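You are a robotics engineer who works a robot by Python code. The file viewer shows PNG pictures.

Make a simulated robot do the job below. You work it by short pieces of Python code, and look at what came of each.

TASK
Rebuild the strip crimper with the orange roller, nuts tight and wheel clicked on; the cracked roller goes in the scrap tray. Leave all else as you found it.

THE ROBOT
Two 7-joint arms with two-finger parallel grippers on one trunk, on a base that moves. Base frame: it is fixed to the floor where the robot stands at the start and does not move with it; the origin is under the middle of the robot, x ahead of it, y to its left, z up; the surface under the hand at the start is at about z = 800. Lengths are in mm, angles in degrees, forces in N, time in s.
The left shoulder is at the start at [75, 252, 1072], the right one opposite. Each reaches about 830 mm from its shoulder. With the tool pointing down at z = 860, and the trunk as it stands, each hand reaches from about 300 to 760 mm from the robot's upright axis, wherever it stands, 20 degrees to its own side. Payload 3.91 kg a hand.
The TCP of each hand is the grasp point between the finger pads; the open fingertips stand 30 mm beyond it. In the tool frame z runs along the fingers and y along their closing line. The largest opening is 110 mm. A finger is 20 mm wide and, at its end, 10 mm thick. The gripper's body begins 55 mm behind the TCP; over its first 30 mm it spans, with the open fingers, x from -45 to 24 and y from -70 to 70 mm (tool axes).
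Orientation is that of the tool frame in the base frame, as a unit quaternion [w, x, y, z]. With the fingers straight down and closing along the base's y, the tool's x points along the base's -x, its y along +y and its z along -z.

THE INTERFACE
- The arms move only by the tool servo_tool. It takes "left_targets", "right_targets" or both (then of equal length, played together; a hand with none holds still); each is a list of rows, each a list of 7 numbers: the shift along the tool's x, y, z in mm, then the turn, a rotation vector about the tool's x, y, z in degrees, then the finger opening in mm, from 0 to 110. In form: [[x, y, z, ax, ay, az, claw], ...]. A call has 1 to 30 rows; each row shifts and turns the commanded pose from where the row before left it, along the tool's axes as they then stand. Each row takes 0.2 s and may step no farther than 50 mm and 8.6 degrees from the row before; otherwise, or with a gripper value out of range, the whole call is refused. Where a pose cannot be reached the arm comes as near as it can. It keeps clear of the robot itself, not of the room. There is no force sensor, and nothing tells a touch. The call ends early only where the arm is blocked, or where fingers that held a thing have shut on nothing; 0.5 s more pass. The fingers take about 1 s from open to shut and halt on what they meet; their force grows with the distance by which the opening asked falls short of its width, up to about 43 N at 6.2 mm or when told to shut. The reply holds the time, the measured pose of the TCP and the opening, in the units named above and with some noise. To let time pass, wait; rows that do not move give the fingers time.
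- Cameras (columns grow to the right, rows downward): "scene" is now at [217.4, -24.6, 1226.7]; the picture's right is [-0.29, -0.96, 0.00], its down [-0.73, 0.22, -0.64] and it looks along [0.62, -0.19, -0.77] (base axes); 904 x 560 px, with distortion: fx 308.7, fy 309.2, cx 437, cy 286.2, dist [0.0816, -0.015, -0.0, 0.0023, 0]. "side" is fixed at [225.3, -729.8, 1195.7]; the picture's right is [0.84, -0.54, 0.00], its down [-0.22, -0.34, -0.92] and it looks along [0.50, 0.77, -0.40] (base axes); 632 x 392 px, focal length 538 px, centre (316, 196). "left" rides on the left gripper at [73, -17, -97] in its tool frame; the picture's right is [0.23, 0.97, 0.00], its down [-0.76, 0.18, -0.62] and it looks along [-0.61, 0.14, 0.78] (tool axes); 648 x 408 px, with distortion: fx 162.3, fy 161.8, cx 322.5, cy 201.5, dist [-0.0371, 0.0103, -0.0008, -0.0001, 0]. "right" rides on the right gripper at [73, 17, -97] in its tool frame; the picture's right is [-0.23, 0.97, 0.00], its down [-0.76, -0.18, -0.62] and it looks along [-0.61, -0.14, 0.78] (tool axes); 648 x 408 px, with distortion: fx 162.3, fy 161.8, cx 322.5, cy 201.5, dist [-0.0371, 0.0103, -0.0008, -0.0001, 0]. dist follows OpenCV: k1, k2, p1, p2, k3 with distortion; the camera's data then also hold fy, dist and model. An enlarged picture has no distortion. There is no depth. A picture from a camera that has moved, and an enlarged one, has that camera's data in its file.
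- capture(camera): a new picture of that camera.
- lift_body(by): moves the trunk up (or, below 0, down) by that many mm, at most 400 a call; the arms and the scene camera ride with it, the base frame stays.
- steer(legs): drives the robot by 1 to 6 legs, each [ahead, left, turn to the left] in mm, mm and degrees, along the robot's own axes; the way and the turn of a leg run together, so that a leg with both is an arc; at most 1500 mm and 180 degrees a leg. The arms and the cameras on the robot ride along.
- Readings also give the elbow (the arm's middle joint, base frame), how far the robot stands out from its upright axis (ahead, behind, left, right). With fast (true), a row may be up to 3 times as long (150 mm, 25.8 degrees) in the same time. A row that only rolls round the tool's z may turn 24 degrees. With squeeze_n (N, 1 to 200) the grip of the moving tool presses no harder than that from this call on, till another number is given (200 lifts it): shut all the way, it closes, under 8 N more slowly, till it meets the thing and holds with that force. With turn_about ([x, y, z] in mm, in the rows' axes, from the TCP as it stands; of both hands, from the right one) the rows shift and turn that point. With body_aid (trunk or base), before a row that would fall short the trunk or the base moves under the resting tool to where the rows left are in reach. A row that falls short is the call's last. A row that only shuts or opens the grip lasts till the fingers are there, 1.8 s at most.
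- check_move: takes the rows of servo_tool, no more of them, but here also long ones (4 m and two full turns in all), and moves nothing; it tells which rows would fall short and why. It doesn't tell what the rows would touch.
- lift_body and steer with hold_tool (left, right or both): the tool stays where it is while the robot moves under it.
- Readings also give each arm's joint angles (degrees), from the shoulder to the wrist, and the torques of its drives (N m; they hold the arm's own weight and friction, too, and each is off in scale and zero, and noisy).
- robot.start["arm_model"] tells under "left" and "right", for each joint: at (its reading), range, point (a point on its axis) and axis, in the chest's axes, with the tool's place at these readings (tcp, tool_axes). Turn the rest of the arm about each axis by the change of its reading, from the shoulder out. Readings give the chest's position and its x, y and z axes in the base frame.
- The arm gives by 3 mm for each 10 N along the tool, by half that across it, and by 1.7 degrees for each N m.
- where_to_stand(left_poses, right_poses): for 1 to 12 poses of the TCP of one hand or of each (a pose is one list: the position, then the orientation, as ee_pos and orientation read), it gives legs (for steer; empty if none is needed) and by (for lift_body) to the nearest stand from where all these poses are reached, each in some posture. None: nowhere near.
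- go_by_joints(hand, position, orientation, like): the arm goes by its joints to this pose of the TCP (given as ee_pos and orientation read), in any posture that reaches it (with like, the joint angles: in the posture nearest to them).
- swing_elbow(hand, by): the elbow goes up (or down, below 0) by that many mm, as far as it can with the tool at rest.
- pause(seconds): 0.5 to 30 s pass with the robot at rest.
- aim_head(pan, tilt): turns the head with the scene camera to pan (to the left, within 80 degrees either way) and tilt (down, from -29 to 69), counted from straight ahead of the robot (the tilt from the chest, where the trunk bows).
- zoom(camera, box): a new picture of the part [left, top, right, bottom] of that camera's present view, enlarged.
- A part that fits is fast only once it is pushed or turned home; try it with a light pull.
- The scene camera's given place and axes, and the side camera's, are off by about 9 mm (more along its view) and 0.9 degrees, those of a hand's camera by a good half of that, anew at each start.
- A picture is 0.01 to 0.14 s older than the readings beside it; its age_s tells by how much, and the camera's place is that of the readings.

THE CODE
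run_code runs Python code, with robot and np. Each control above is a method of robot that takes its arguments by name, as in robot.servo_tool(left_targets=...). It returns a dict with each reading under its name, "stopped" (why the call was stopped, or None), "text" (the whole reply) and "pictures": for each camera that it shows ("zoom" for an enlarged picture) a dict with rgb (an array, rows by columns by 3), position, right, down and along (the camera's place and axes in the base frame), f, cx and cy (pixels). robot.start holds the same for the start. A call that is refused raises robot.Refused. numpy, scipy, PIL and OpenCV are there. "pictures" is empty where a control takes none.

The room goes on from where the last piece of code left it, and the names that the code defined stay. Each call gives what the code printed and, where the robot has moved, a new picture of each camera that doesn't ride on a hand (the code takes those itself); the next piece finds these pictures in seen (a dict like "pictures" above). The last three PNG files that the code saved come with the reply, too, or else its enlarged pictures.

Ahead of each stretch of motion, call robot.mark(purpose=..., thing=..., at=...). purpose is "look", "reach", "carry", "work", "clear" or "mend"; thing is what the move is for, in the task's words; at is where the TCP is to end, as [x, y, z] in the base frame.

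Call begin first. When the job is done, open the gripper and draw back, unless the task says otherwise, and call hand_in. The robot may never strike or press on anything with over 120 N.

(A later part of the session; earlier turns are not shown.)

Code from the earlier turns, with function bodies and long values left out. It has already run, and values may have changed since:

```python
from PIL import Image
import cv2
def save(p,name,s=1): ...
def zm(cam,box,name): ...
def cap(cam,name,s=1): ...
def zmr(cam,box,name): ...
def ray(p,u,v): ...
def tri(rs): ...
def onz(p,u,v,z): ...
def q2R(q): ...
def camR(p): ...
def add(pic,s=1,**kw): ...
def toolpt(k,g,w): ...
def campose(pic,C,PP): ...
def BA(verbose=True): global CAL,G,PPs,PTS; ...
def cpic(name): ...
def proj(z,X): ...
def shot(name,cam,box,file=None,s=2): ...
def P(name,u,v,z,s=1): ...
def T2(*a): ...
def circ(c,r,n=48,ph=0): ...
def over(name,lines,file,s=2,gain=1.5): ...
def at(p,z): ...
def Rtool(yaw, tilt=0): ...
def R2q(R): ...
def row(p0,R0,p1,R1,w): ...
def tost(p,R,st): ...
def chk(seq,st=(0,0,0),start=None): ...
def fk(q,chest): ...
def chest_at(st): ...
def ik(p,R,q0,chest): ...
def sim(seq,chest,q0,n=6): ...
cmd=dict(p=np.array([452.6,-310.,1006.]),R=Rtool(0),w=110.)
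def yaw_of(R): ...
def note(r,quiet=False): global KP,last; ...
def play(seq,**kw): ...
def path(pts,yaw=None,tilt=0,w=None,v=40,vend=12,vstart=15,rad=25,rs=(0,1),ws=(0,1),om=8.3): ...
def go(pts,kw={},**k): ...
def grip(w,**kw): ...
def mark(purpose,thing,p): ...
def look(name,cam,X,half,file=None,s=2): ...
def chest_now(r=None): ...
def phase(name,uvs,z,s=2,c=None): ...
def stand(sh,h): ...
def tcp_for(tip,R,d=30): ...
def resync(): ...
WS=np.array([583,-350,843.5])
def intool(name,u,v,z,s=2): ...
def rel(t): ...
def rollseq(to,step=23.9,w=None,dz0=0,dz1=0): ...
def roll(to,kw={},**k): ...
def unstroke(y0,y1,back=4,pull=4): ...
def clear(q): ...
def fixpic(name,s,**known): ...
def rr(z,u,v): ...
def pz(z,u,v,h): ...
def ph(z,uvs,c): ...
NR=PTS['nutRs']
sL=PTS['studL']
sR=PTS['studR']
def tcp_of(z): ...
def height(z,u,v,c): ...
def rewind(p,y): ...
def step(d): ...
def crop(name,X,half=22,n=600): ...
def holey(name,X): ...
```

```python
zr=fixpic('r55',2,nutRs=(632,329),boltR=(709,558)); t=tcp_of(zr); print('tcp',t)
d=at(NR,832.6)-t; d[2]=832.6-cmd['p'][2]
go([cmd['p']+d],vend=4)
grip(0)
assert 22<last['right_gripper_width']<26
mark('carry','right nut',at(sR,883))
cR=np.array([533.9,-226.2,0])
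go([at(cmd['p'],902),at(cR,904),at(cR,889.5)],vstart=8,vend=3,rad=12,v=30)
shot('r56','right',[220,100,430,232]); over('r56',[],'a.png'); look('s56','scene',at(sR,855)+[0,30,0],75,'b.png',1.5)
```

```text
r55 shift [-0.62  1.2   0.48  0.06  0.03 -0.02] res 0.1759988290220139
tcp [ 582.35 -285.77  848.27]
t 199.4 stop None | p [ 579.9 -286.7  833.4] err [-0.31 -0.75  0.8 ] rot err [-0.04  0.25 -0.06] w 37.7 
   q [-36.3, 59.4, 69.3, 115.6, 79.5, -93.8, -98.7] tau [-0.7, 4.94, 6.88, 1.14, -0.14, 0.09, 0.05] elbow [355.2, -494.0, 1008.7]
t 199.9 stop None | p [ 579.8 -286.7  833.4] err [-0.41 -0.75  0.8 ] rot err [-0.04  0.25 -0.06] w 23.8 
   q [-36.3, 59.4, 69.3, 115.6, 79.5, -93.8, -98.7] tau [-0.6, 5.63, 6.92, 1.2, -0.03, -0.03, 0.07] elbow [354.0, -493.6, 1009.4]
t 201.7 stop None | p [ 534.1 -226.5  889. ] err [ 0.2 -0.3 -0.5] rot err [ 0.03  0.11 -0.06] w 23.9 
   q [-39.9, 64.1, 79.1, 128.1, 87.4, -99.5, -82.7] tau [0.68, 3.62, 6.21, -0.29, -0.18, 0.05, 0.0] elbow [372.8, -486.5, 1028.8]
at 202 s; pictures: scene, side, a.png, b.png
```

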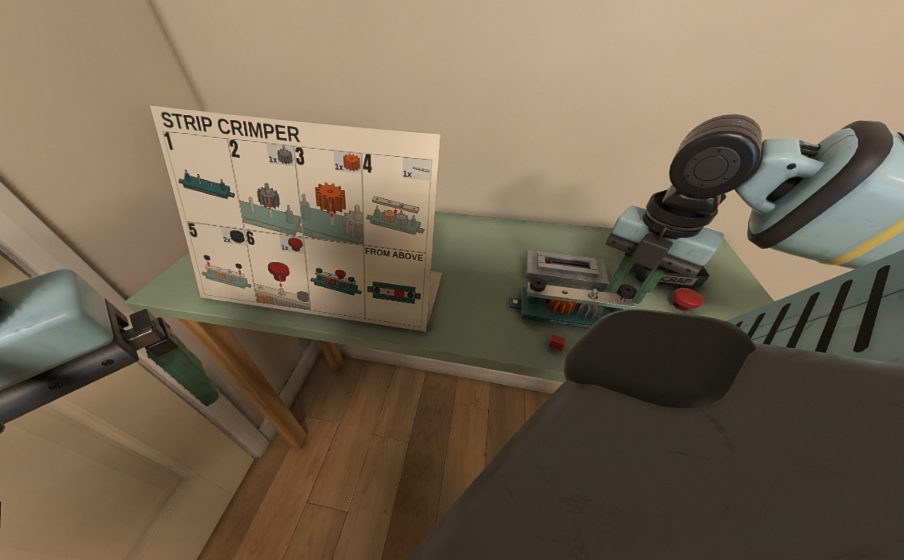

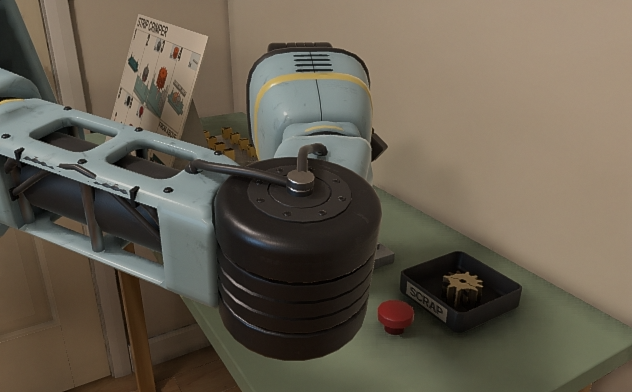

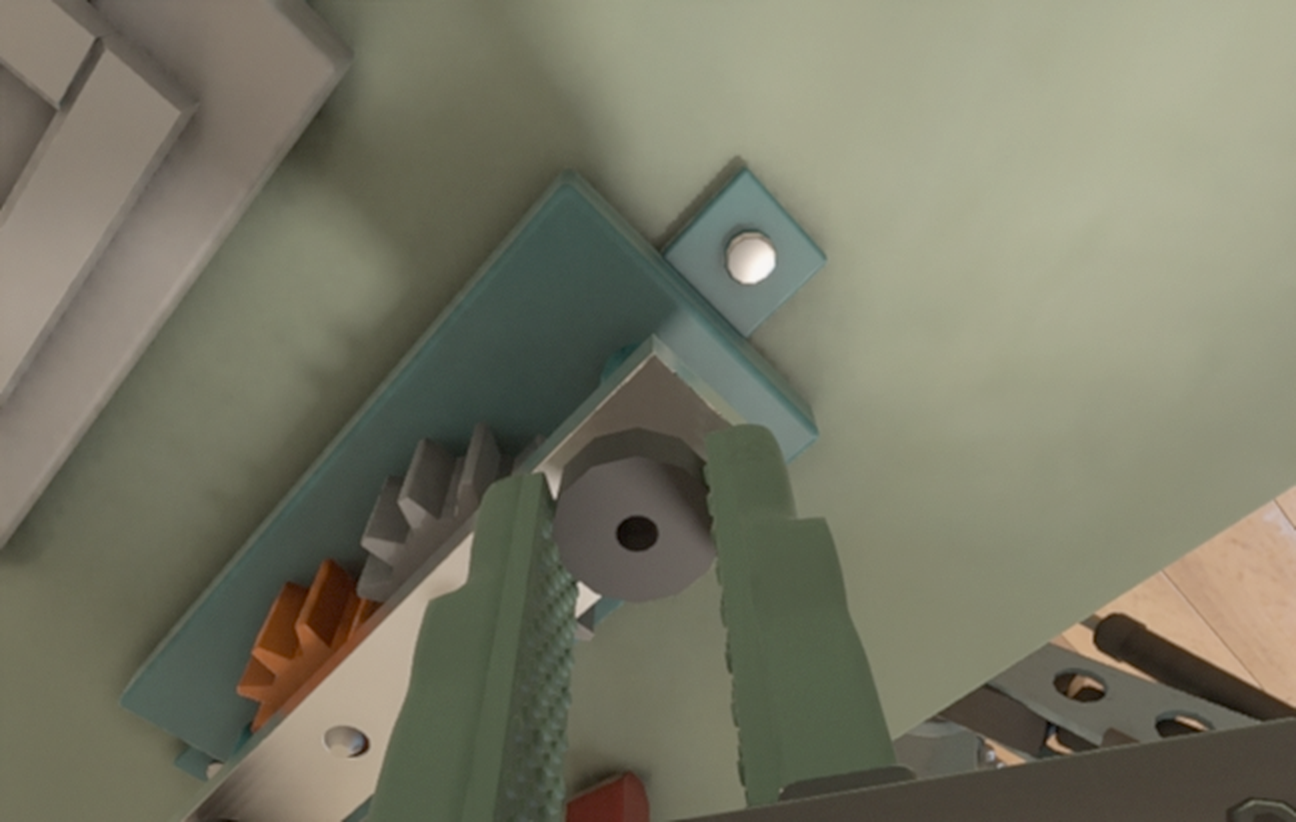

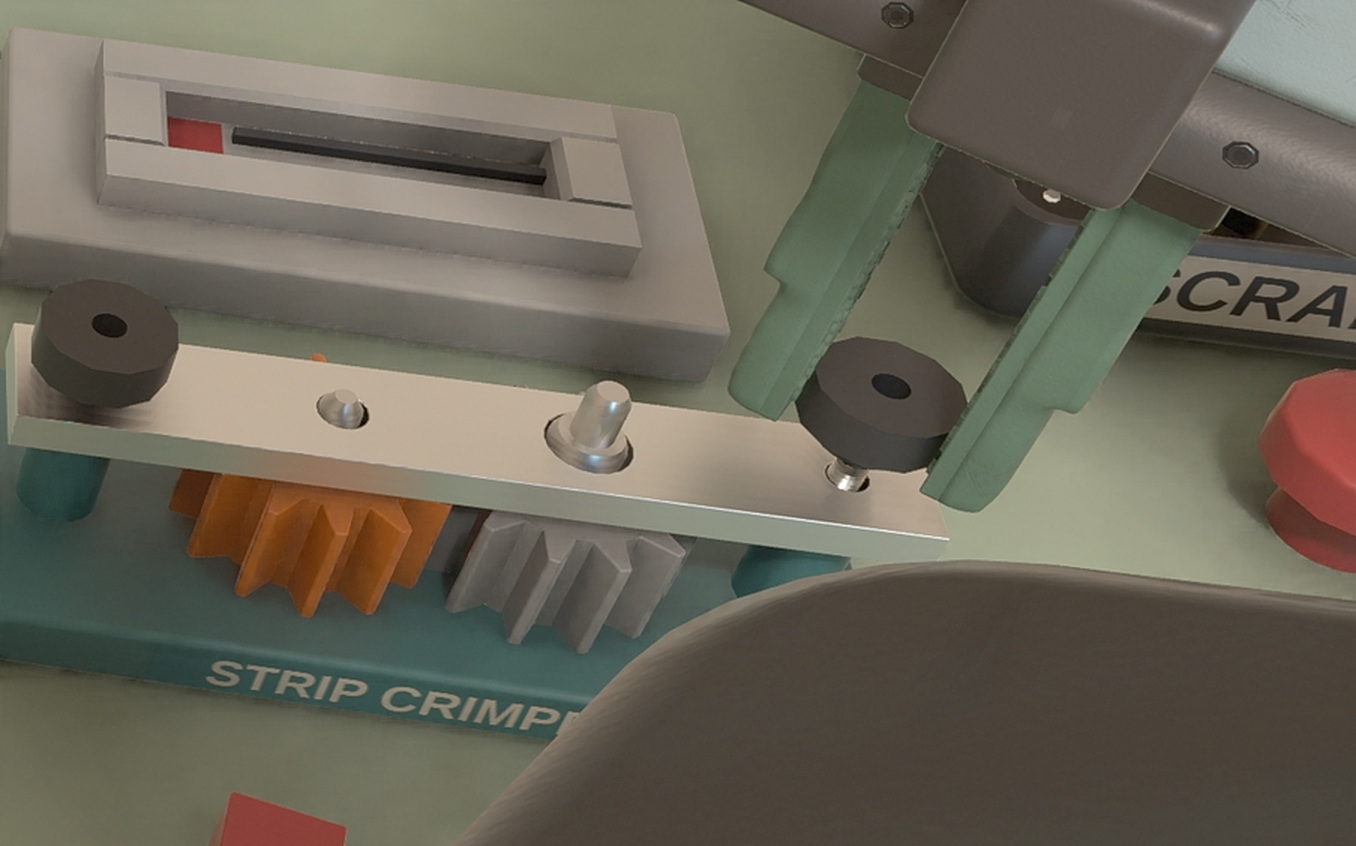

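```python
zs=fixpic('s56',1.5,pin=(345,396),shaft=(609,391),nutL=(109,326))
zr=fixpic('r56',2,boltR=(751,259),baseFR=(819,435))
h=tri([rr(zs,891,386),rr(zr,637,534)]); o=h[0]-sR; print(h,o,tcp_of(zr))
assert np.hypot(*o[:2])<1.5
c0=cmd['p']+[-o[0]*.8,-o[1]*.8,0]
go([c0+[0,0,-1],c0+[0,0,861.2-h[0][2]]],v=3,vend=3,vstart=2,rad=.5)
look('s57','scene',at(sR,855)+[0,30,0],75,'b.png',1.5)
mark('work','right nut',at(sR,880))
roll(-103,step=20,dz0=-.3,dz1=-.2)
shot('r58','right',[220,100,430,232]); over('r58',[],'a.png'); look('s58','scene',at(sR,855)+[0,30,0],75,'c.png',1.5)
```

```text
s56 shift [-0.27  0.12  0.25  0.02 -0.   -0.03] res 0.3145069256947164
r56 shift [ 0.1   0.28 -0.47  0.01 -0.02 -0.03] res 0.21981400130419881
(array([ 534.97, -226.86,  867.95]), [0.2, 0.2]) [ 1.32  0.29 14.17] [ 534.28 -226.18  888.51]
t 202.5 stop None | p [ 532.6 -226.4  883.6] err [-0.24  0.03  0.85] rot err [ 0.    0.   -0.21] w 23.9 
   q [-40.1, 63.8, 78.2, 128.4, 86.7, -98.7, -82.7] tau [0.55, 3.62, 4.64, 0.29, 0.07, 0.18, 0.07] elbow [373.1, -485.5, 1026.4]
t 205.9 stop None | p [ 533.2 -227.3  883.7] err [ 0.36 -0.87  1.45] rot err [-0.27 -0.21 -0.24] w 23.5 
   q [-34.1, 63.0, 74.2, 128.4, 85.0, -101.7, 166.7] tau [0.63, 5.17, 5.14, 1.07, 0.85, 0.36, 0.04] elbow [370.3, -483.4, 1012.7]
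at 206 s; pictures: scene, side, b.png, a.png, c.png
```

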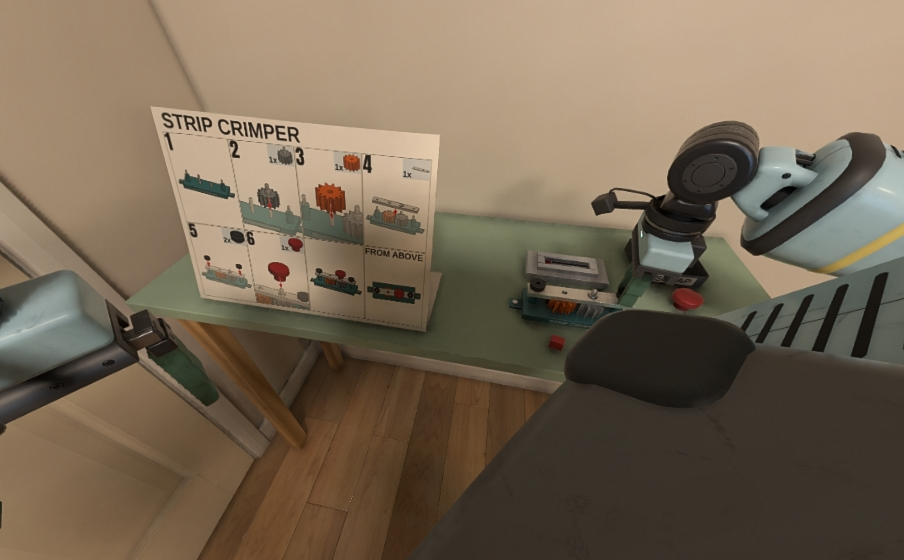

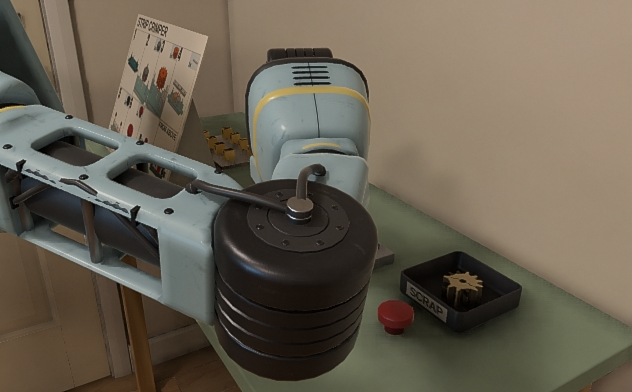

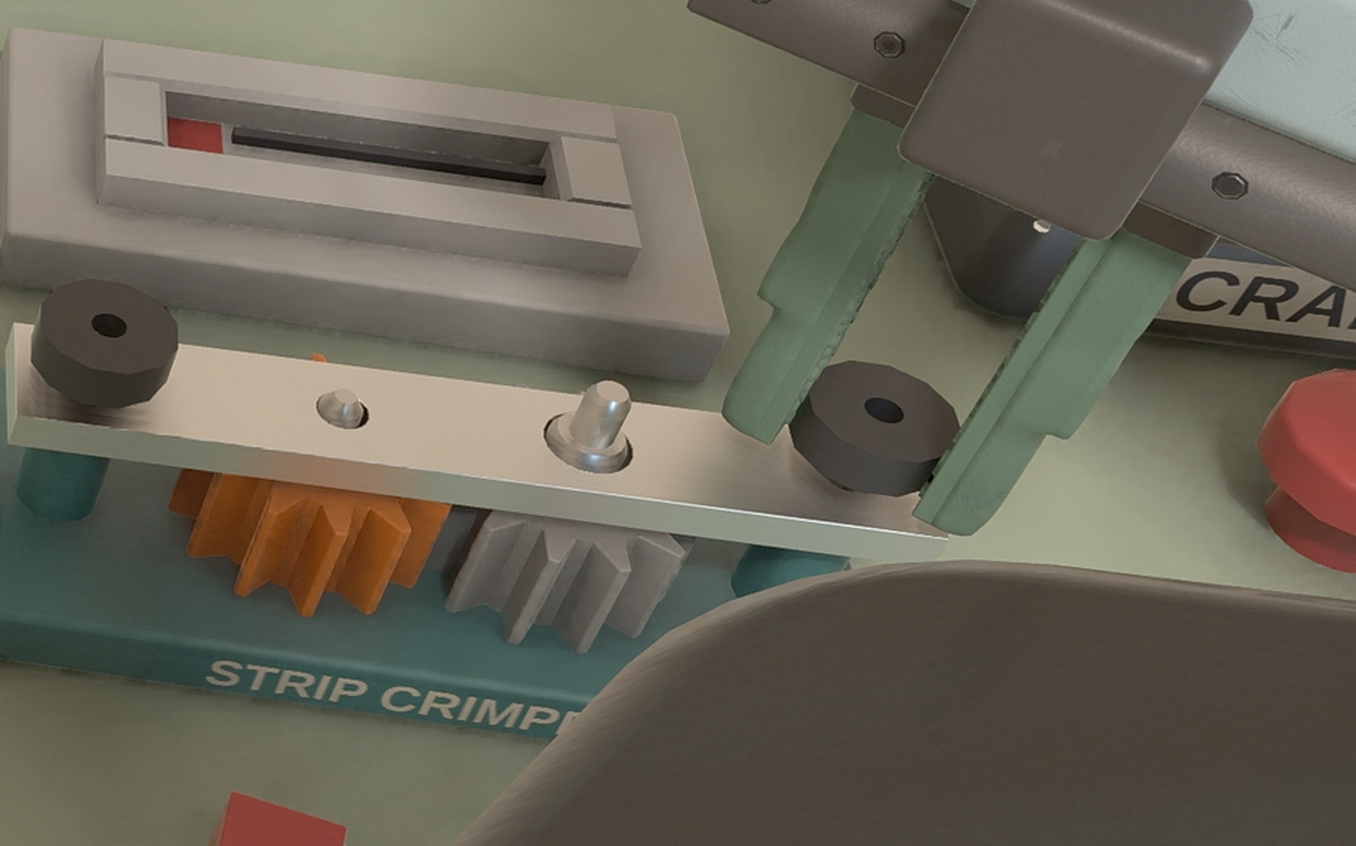

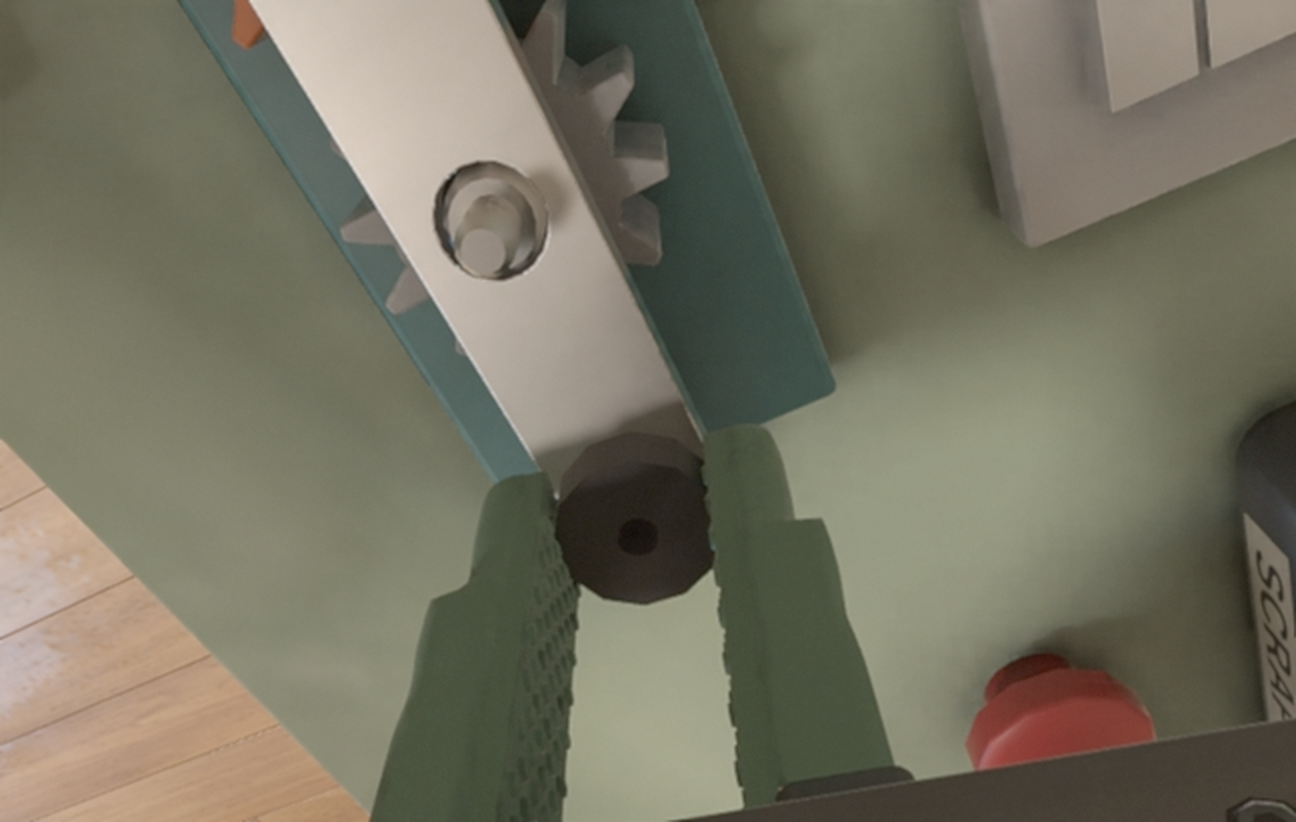

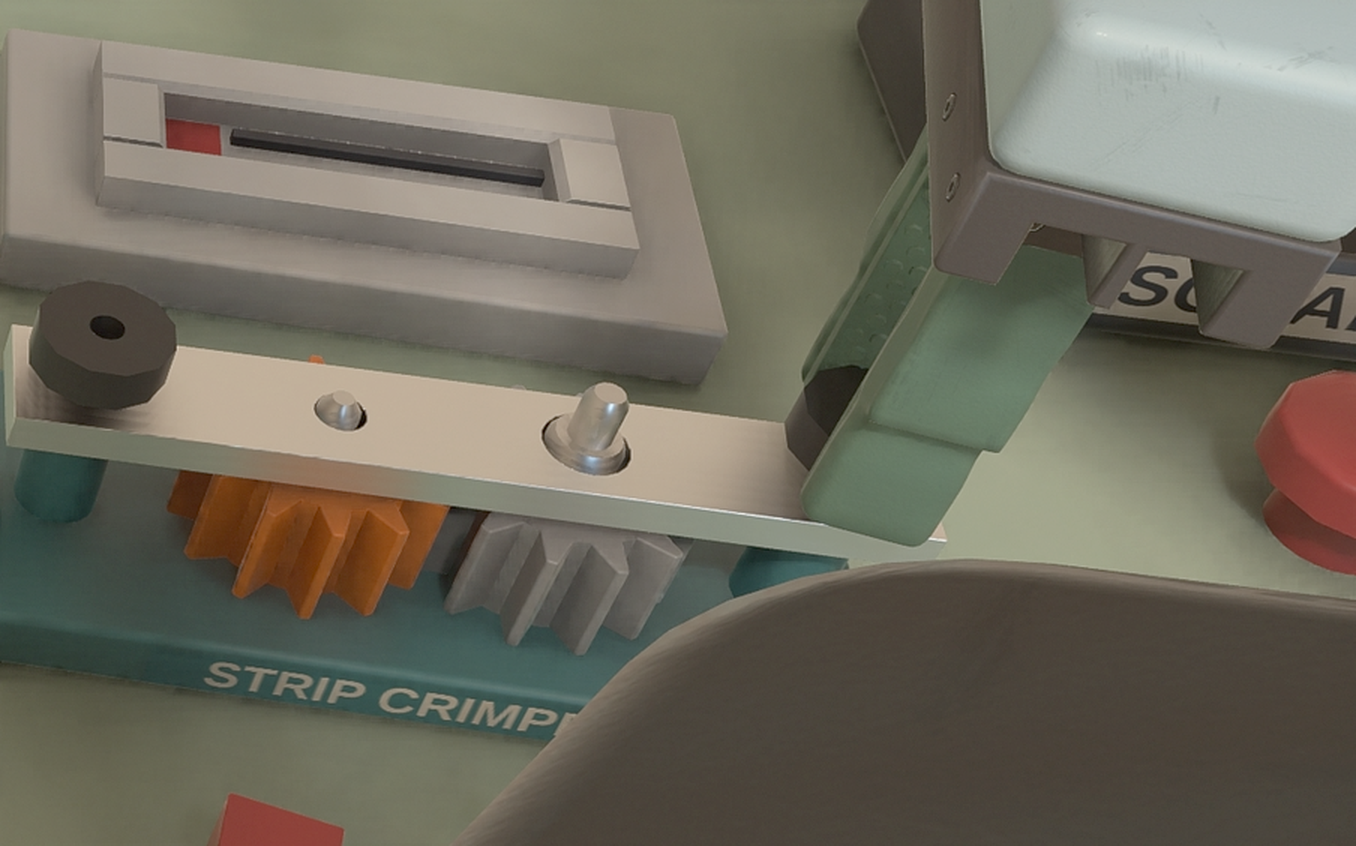

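```python
p=[533.9,-226.2,882.8]
for i in range(3):
    rewind(p,227); r=roll(-103,dz0=-.5,dz1=-.42); p=cmd['p']
    assert abs(r['right_joint torques'][6]-.09)<.25
shot('r59','right',[220,100,430,232]); over('r59',[],'a.png')
rewind(p,227); shot('r60','right',[220,100,430,232])
roll(12,dz0=-.3,dz1=-.3)
shot('r61','right',[220,100,430,232]); over('r61',[],'b.png'); look('s61','scene',at(sR,855)+[0,30,0],75,'c.png',1.5)
```

```text
t 206.5 stop None | p [ 534.3 -226.8  882.5] err [ 0.4 -0.6 -0.3] rot err [ 0.16 -0.02 -0.24] w 36.1 
   q [-35.4, 63.1, 75.1, 128.3, 85.6, -100.7, 166.7] tau [0.67, 5.5, 6.7, -0.52, 0.1, 0.05, 0.07] elbow [371.2, -484.4, 1016.7]
t 210.1 stop None | p [ 534.5 -226.4  882.5] err [ 0.6 -0.2 -0.3] rot err [-0.27 -0.24  0.13] w 36.1 
   q [-41.5, 64.0, 78.8, 128.3, 86.6, -97.9, -163.3] tau [1.07, 4.56, 6.23, 0.05, -0.14, 0.07, 0.08] elbow [373.5, -486.9, 1035.9]
t 210.6 stop None | p [ 533.6 -227.1  883.3] err [-0.3 -0.9  0.5] rot err [-0.21 -0.09 -0.23] w 24.4 
   q [-41.5, 64.0, 78.8, 128.3, 86.5, -97.9, -162.8] tau [0.61, 4.26, 6.03, 0.69, 0.29, 0.17, 0.11] elbow [373.5, -486.9, 1035.9]
t 214.2 stop None | p [ 533.4 -226.4  881.5] err [-0.5  -0.2  -0.38] rot err [ 0.07 -0.09 -0.24] w 24.7 
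   q [-34.6, 63.0, 74.5, 128.3, 85.2, -101.0, 166.6] tau [0.95, 5.21, 6.37, 0.1, 0.05, 0.05, 0.07] elbow [372.3, -484.9, 1016.3]
t 214.7 stop None | p [ 533.4 -226.4  881.5] err [-0.5  -0.2  -0.38] rot err [-0.02 -0.16 -0.24] w 35.5 
   q [-34.6, 63.0, 74.5, 128.3, 85.2, -101.0, 166.6] tau [0.48, 5.2, 6.28, 0.64, -0.05, 0.05, 0.05] elbow [372.3, -484.9, 1016.3]
t 218.3 stop None | p [ 533.7 -226.2  881.4] err [-0.2   0.   -0.48] rot err [-0.26  0.01  0.03] w 35.5 
   q [-40.9, 64.0, 78.0, 128.1, 86.2, -97.9, -163.4] tau [1.31, 3.24, 6.64, -0.01, -0.05, -0.01, 0.0] elbow [372.5, -484.2, 1030.8]
t 218.8 stop None | p [ 533.8 -226.3  881.4] err [-0.1  -0.1  -0.48] rot err [-0.21 -0.09 -0.23] w 24.3 
   q [-40.9, 64.0, 78.0, 128.1, 86.3, -97.9, -163.0] tau [0.91, 4.51, 6.38, -0.13, 0.04, 0.01, 0.17] elbow [372.5, -484.2, 1030.8]
t 222.4 stop None | p [ 532.7 -226.3  879.6] err [-1.2  -0.1  -1.36] rot err [ 0.07 -0.09 -0.07] w 24.3 
   q [-35.3, 63.2, 75.0, 128.2, 85.5, -100.7, 166.6] tau [1.41, 4.7, 6.14, 0.04, 0.04, -0.06, 0.16] elbow [371.6, -482.9, 1014.0]
t 222.9 stop None | p [ 532.7 -226.4  879.6] err [-1.2  -0.2  -1.36] rot err [ 0.07 -0.09 -0.07] w 36.3 
   q [-35.3, 63.2, 75.0, 128.2, 85.5, -100.7, 166.6] tau [0.17, 5.45, 6.65, -0.01, -0.04, 0.08, 0.01] elbow [371.6, -482.9, 1014.0]
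t 226.5 stop None | p [ 532.9 -226.1  880.3] err [-1.    0.1  -0.66] rot err [-0.15  0.06  0.18] w 36.3 
   q [-42.3, 64.1, 79.2, 128.3, 86.8, -97.3, -163.2] tau [1.26, 2.85, 6.52, -0.2, -0.01, -0.08, 0.02] elbow [375.1, -484.1, 1032.6]
t 227.1 stop None | p [ 534.6 -224.8  880.7] err [ 0.7   1.4  -0.26] rot err [-0.06 -0.15  0.03] w 22.9 
   q [-42.3, 64.1, 79.2, 128.2, 86.6, -97.4, -163.2] tau [0.63, 3.31, 6.33, 0.95, 0.25, 0.24, 0.15] elbow [371.8, -487.8, 1033.5]
t 230.8 stop None | p [ 533.8 -225.7  880. ] err [-0.1   0.5  -0.04] rot err [ 0.34  0.12 -0.24] w 22.9 
   q [-36.0, 63.3, 75.2, 128.1, 85.7, -100.2, 166.6] tau [1.43, 4.84, 6.35, 0.85, -0.12, 0.16, 0.08] elbow [370.9, -482.1, 1017.8]
t 231.3 stop None | p [ 533.7 -225.7  880. ] err [-0.2   0.5  -0.04] rot err [ 0.34  0.12 -0.24] w 36.1 
   q [-35.9, 63.3, 75.2, 128.0, 85.7, -100.2, 166.6] tau [0.75, 4.47, 6.69, 0.02, -0.07, 0.05, 0.06] elbow [370.9, -482.1, 1017.8]
t 235.0 stop None | p [ 533.6 -225.4  879.9] err [-0.3   0.8  -0.14] rot err [0.06 0.15 0.03] w 36.1 
   q [-41.0, 63.9, 77.9, 128.0, 86.5, -97.6, -163.4] tau [1.13, 3.37, 6.25, 0.07, -0.11, 0.19, 0.19] elbow [372.7, -487.2, 1032.7]
t 235.5 stop None | p [ 534.2 -225.8  879.6] err [ 0.3   0.4  -0.44] rot err [-0.05  0.11  0.03] w 24.7 
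   q [-41.0, 63.9, 77.9, 128.0, 86.4, -97.6, -163.4] tau [0.45, 4.25, 6.34, 0.4, 0.54, 0.17, 0.08] elbow [372.7, -487.2, 1032.7]
t 238.1 stop None | p [ 533.6 -227.4  879.5] err [-0.3  -1.2   0.06] rot err [-0.14  0.22  0.17] w 24.8 
   q [-36.7, 63.3, 74.7, 128.1, 85.3, -99.7, 51.3] tau [1.65, 6.22, 6.77, 0.45, -0.06, 0.58, 0.26] elbow [370.7, -485.5, 1021.5]
at 238 s; pictures: scene, side, a.png, b.png, c.png
```

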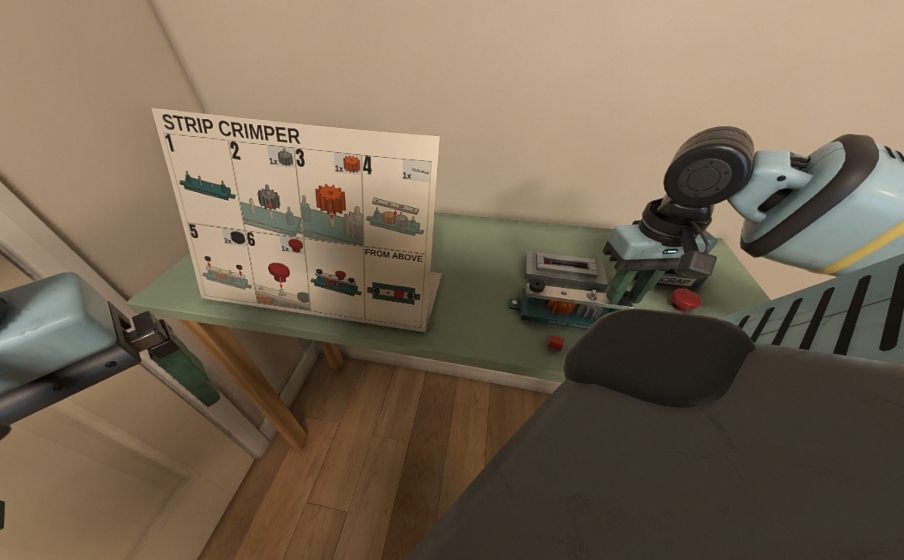

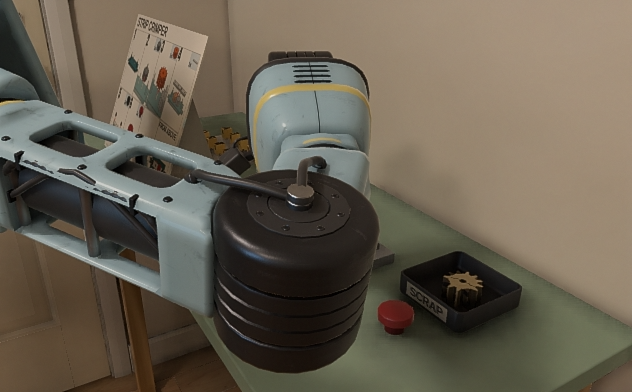

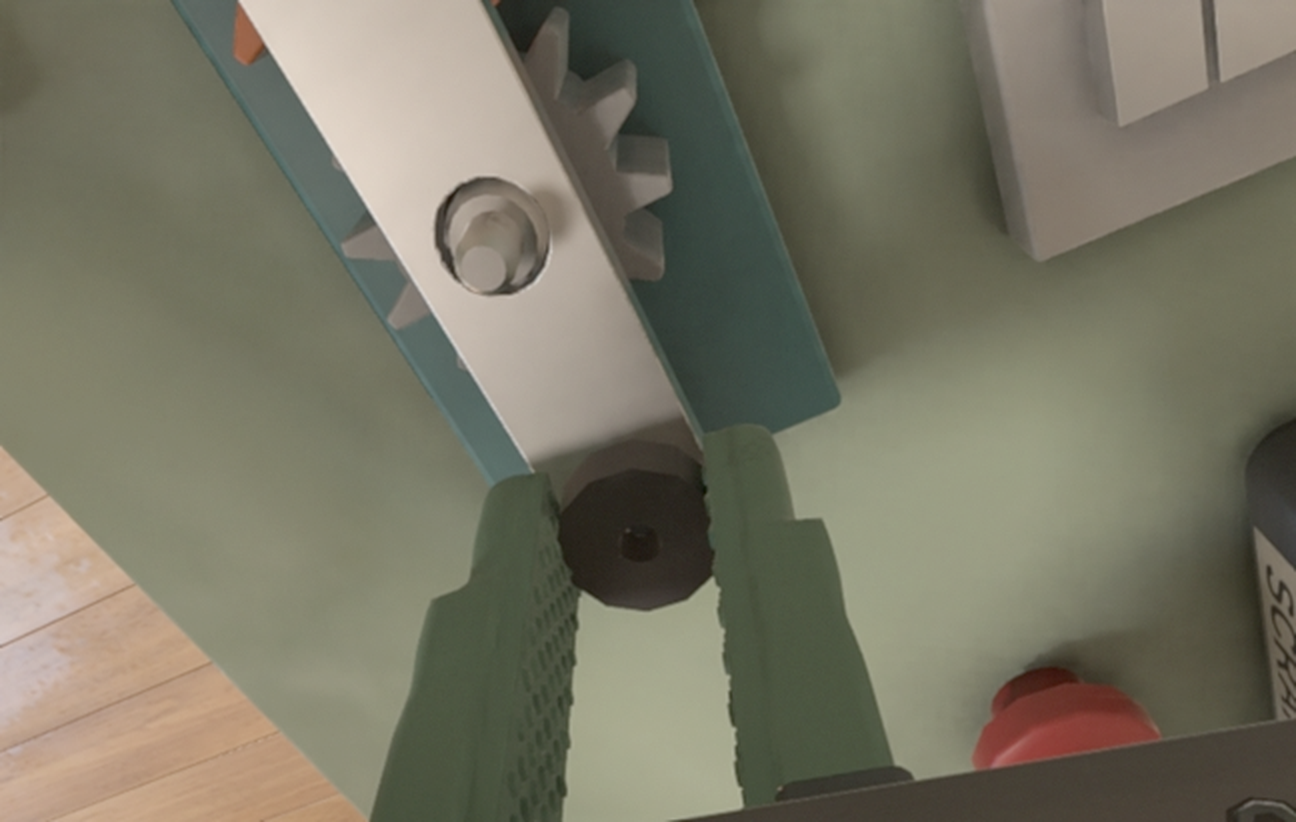

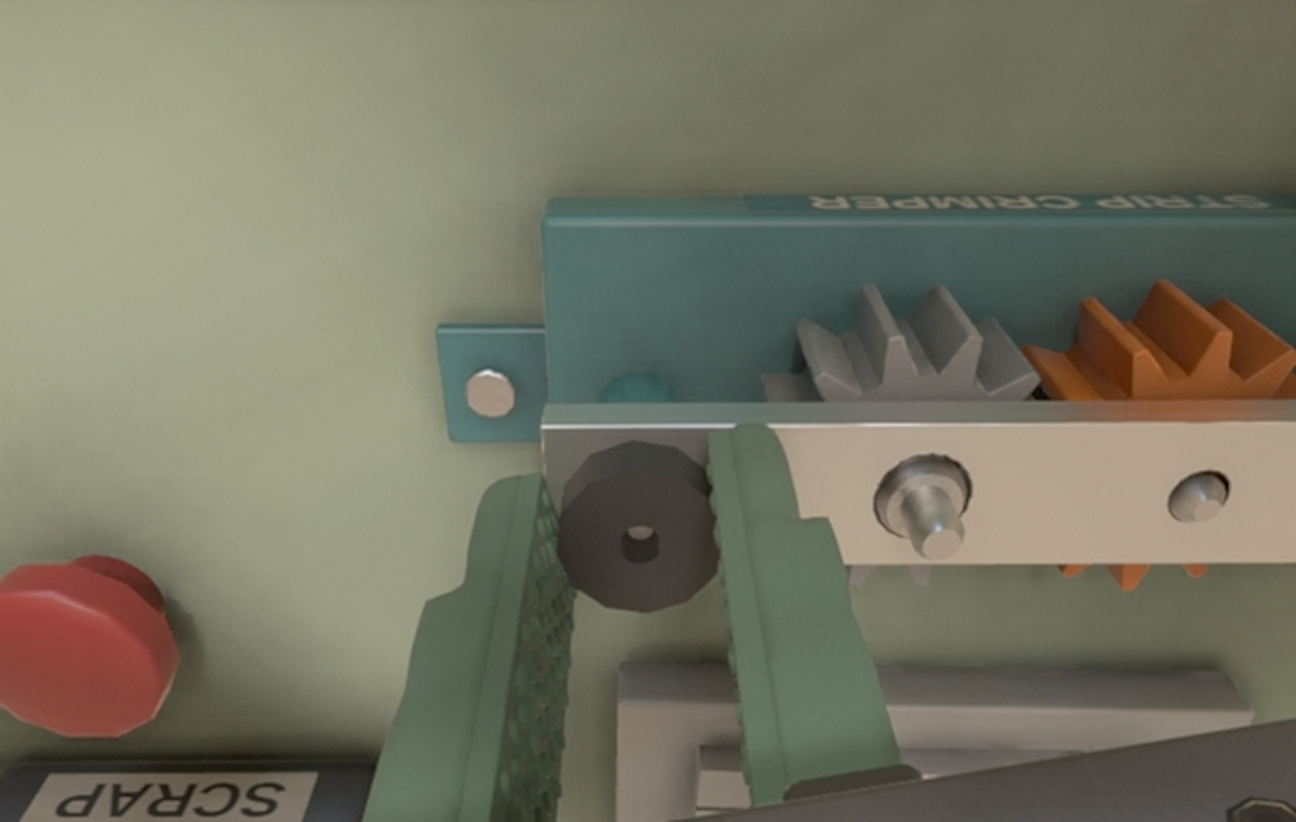

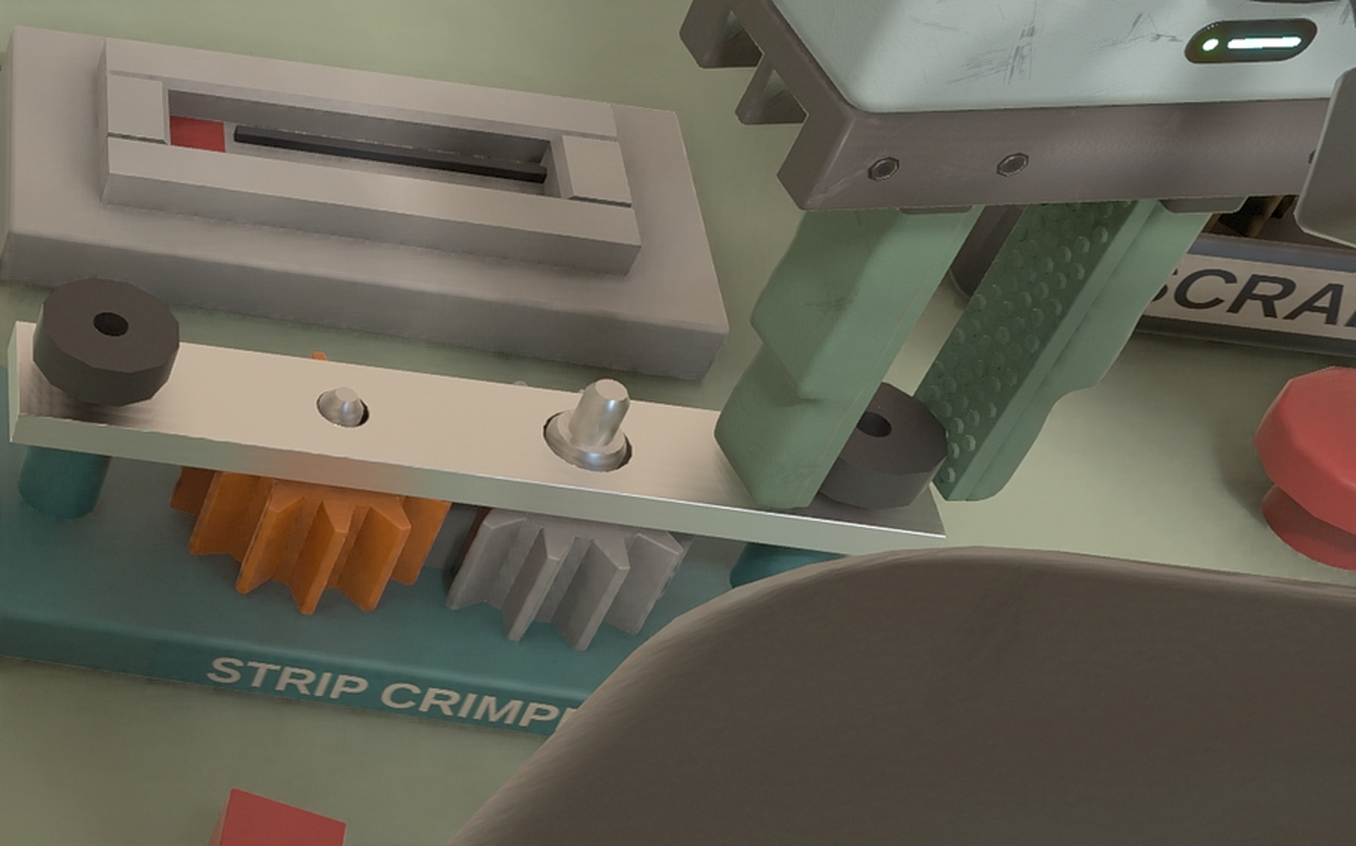

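```python
r=roll(-19)
shot('r62','right',[220,100,430,232]); over('r62',[],'b.png'); look('s62','scene',at(sR,855)+[0,30,0],75,'c.png',1.5)
look('d62','side',at(WS,820),55)
WP=np.array([582.3,-351.2,0])
over('d62',[circ(at(WP,826),20.7,12,14),circ(at(WP,817),20.7,12,14),circ(at(WP,799.5),12)],'a.png')
```

```text
t 239.2 stop None | p [ 533.7 -227.3  878.5] err [-0.2  -1.1  -0.94] rot err [-0.08  0.24  0.58] w 23.1 
   q [-37.2, 63.5, 75.6, 128.1, 85.7, -99.6, 81.9] tau [1.13, 5.09, 6.39, 0.65, 0.55, 0.55, 0.42] elbow [372.3, -486.6, 1020.8]
at 239 s; pictures: scene, side, b.png, c.png, a.png
```

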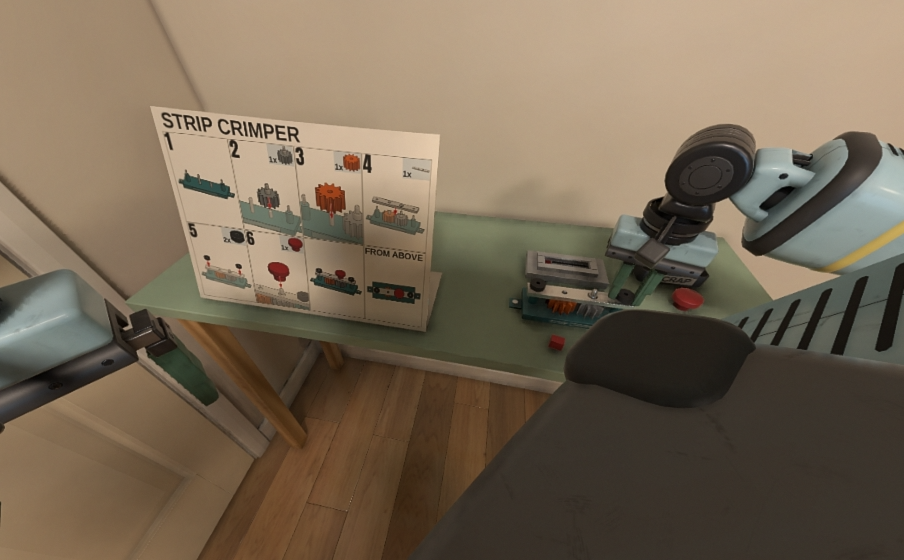

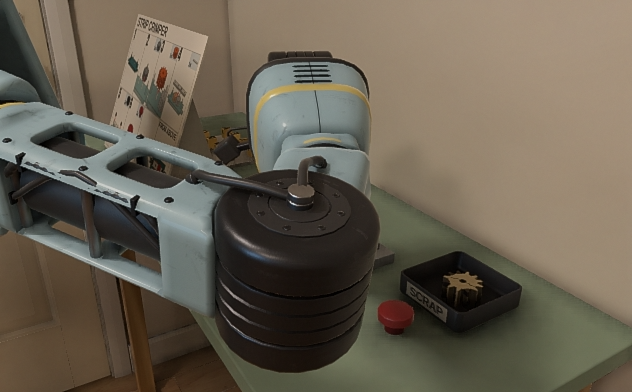

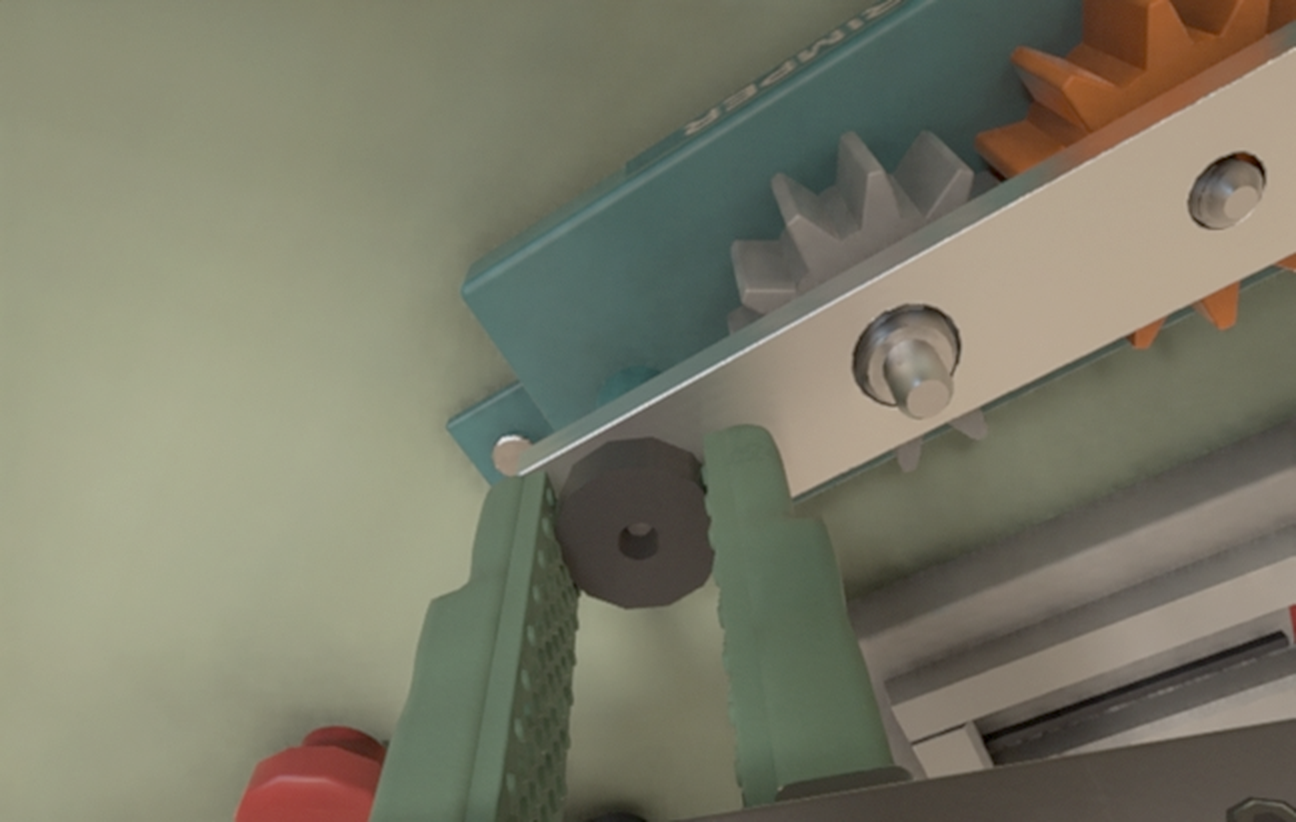

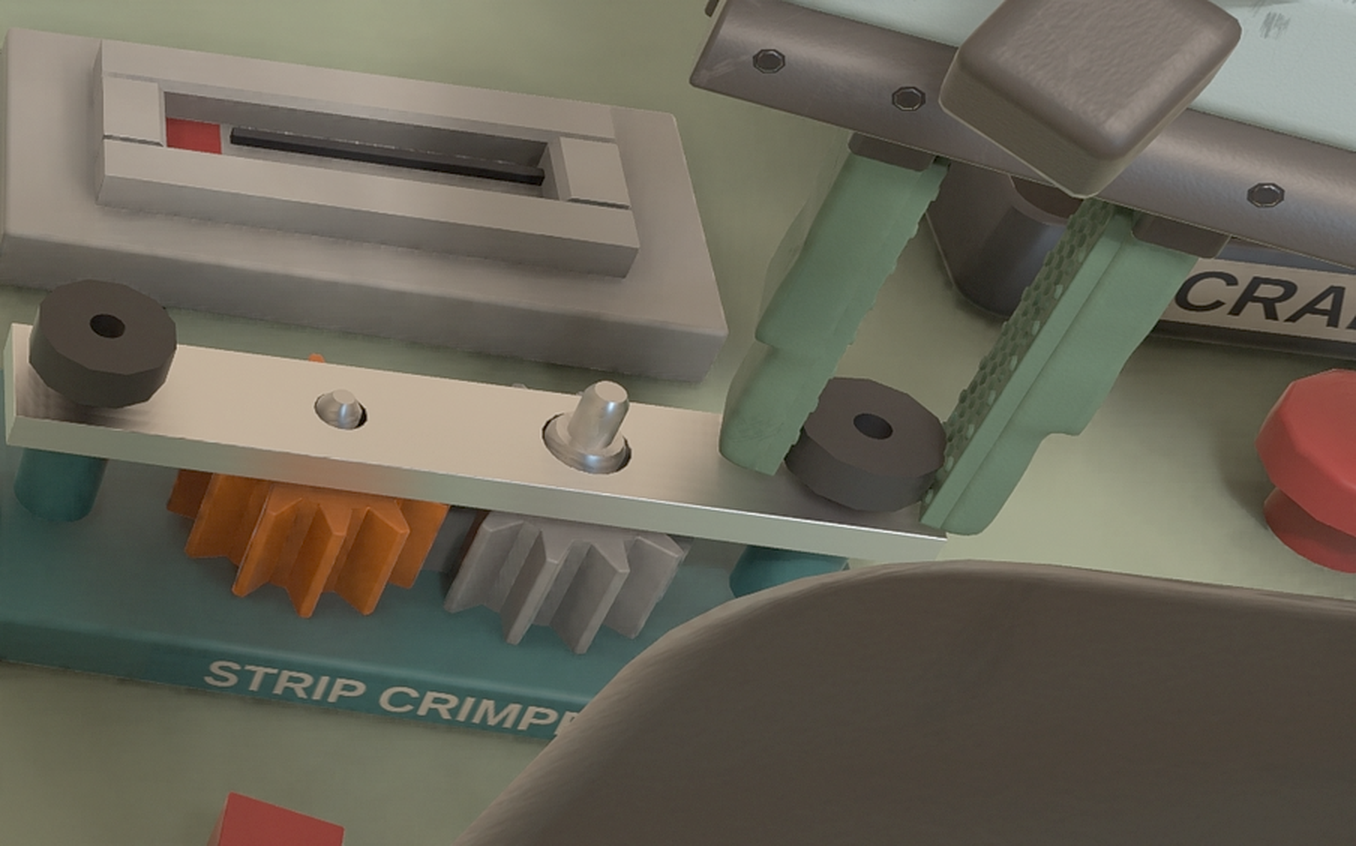

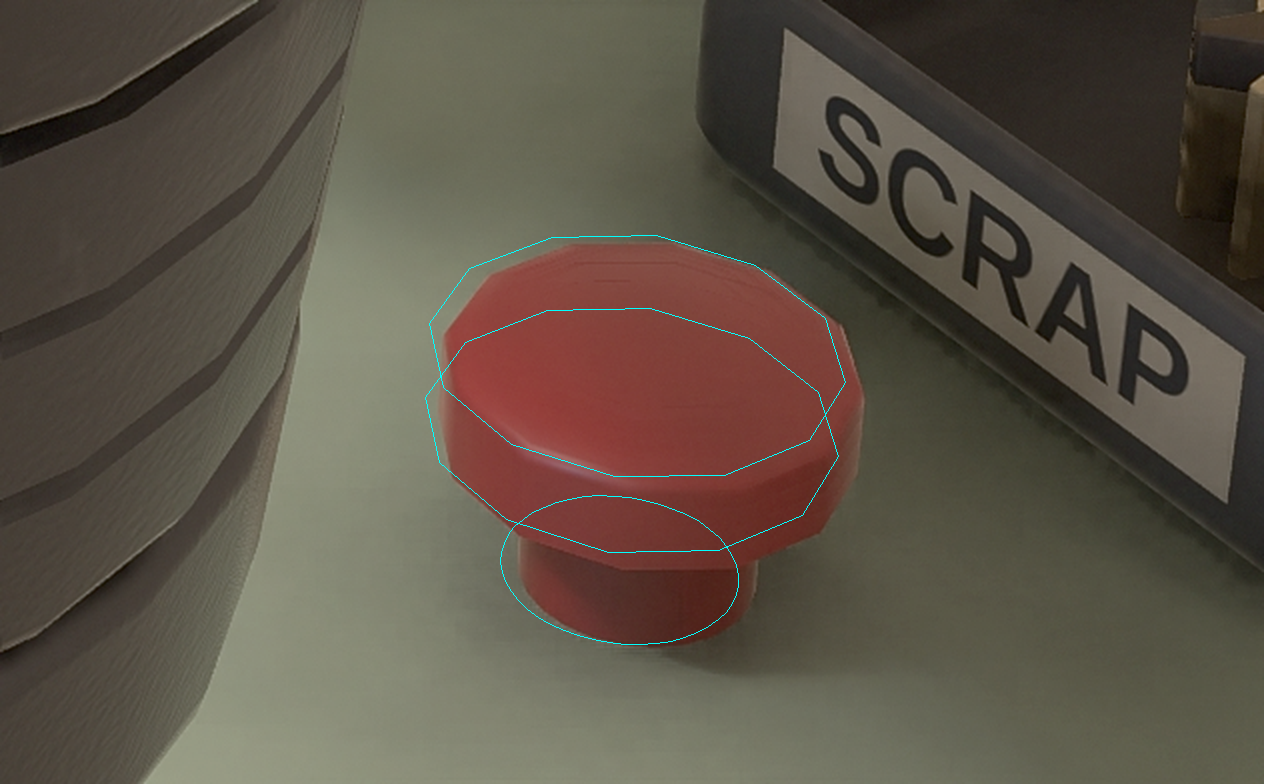

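```python
r=roll(-35)
shot('r63','right',[220,100,430,232]); over('r63',[],'b.png'); look('s63','scene',at(sR,855)+[0,30,0],75,'c.png',1.5)
def topview(name,X,half=18,n=440):
    z=cpic(name); g=np.linspace(half,-half,n); A,B=np.meshgrid(g,g,indexing='ij')
    uv=proj(z,np.c_[X[0]+A.ravel(),X[1]+B.ravel(),np.full(n*n,X[2])]).astype(np.float32)
    im=cv2.remap(z['rgb'],uv[:,0].reshape(n,n),uv[:,1].reshape(n,n),cv2.INTER_CUBIC); return (255*(im/255.)**.5).astype(np.uint8)
Image.fromarray(np.vstack([np.hstack([topview(n,at(sR,859)) for n in('r61','r62','r63')]),np.hstack([topview(n,at(sR,859)) for n in('s61','s62','s63')])])).save('a.png')
```

```text
t 239.9 stop None | p [ 533.4 -227.   878.4] err [-0.5  -0.8  -1.04] rot err [-0.25 -0.04  0.92] w 23.1 
   q [-36.3, 63.3, 75.0, 128.3, 85.2, -100.1, 97.6] tau [1.42, 4.24, 6.51, 0.38, 0.11, 0.35, 0.68] elbow [371.6, -483.3, 1018.8]
at 240 s; pictures: scene, side, b.png, c.png, a.png
```

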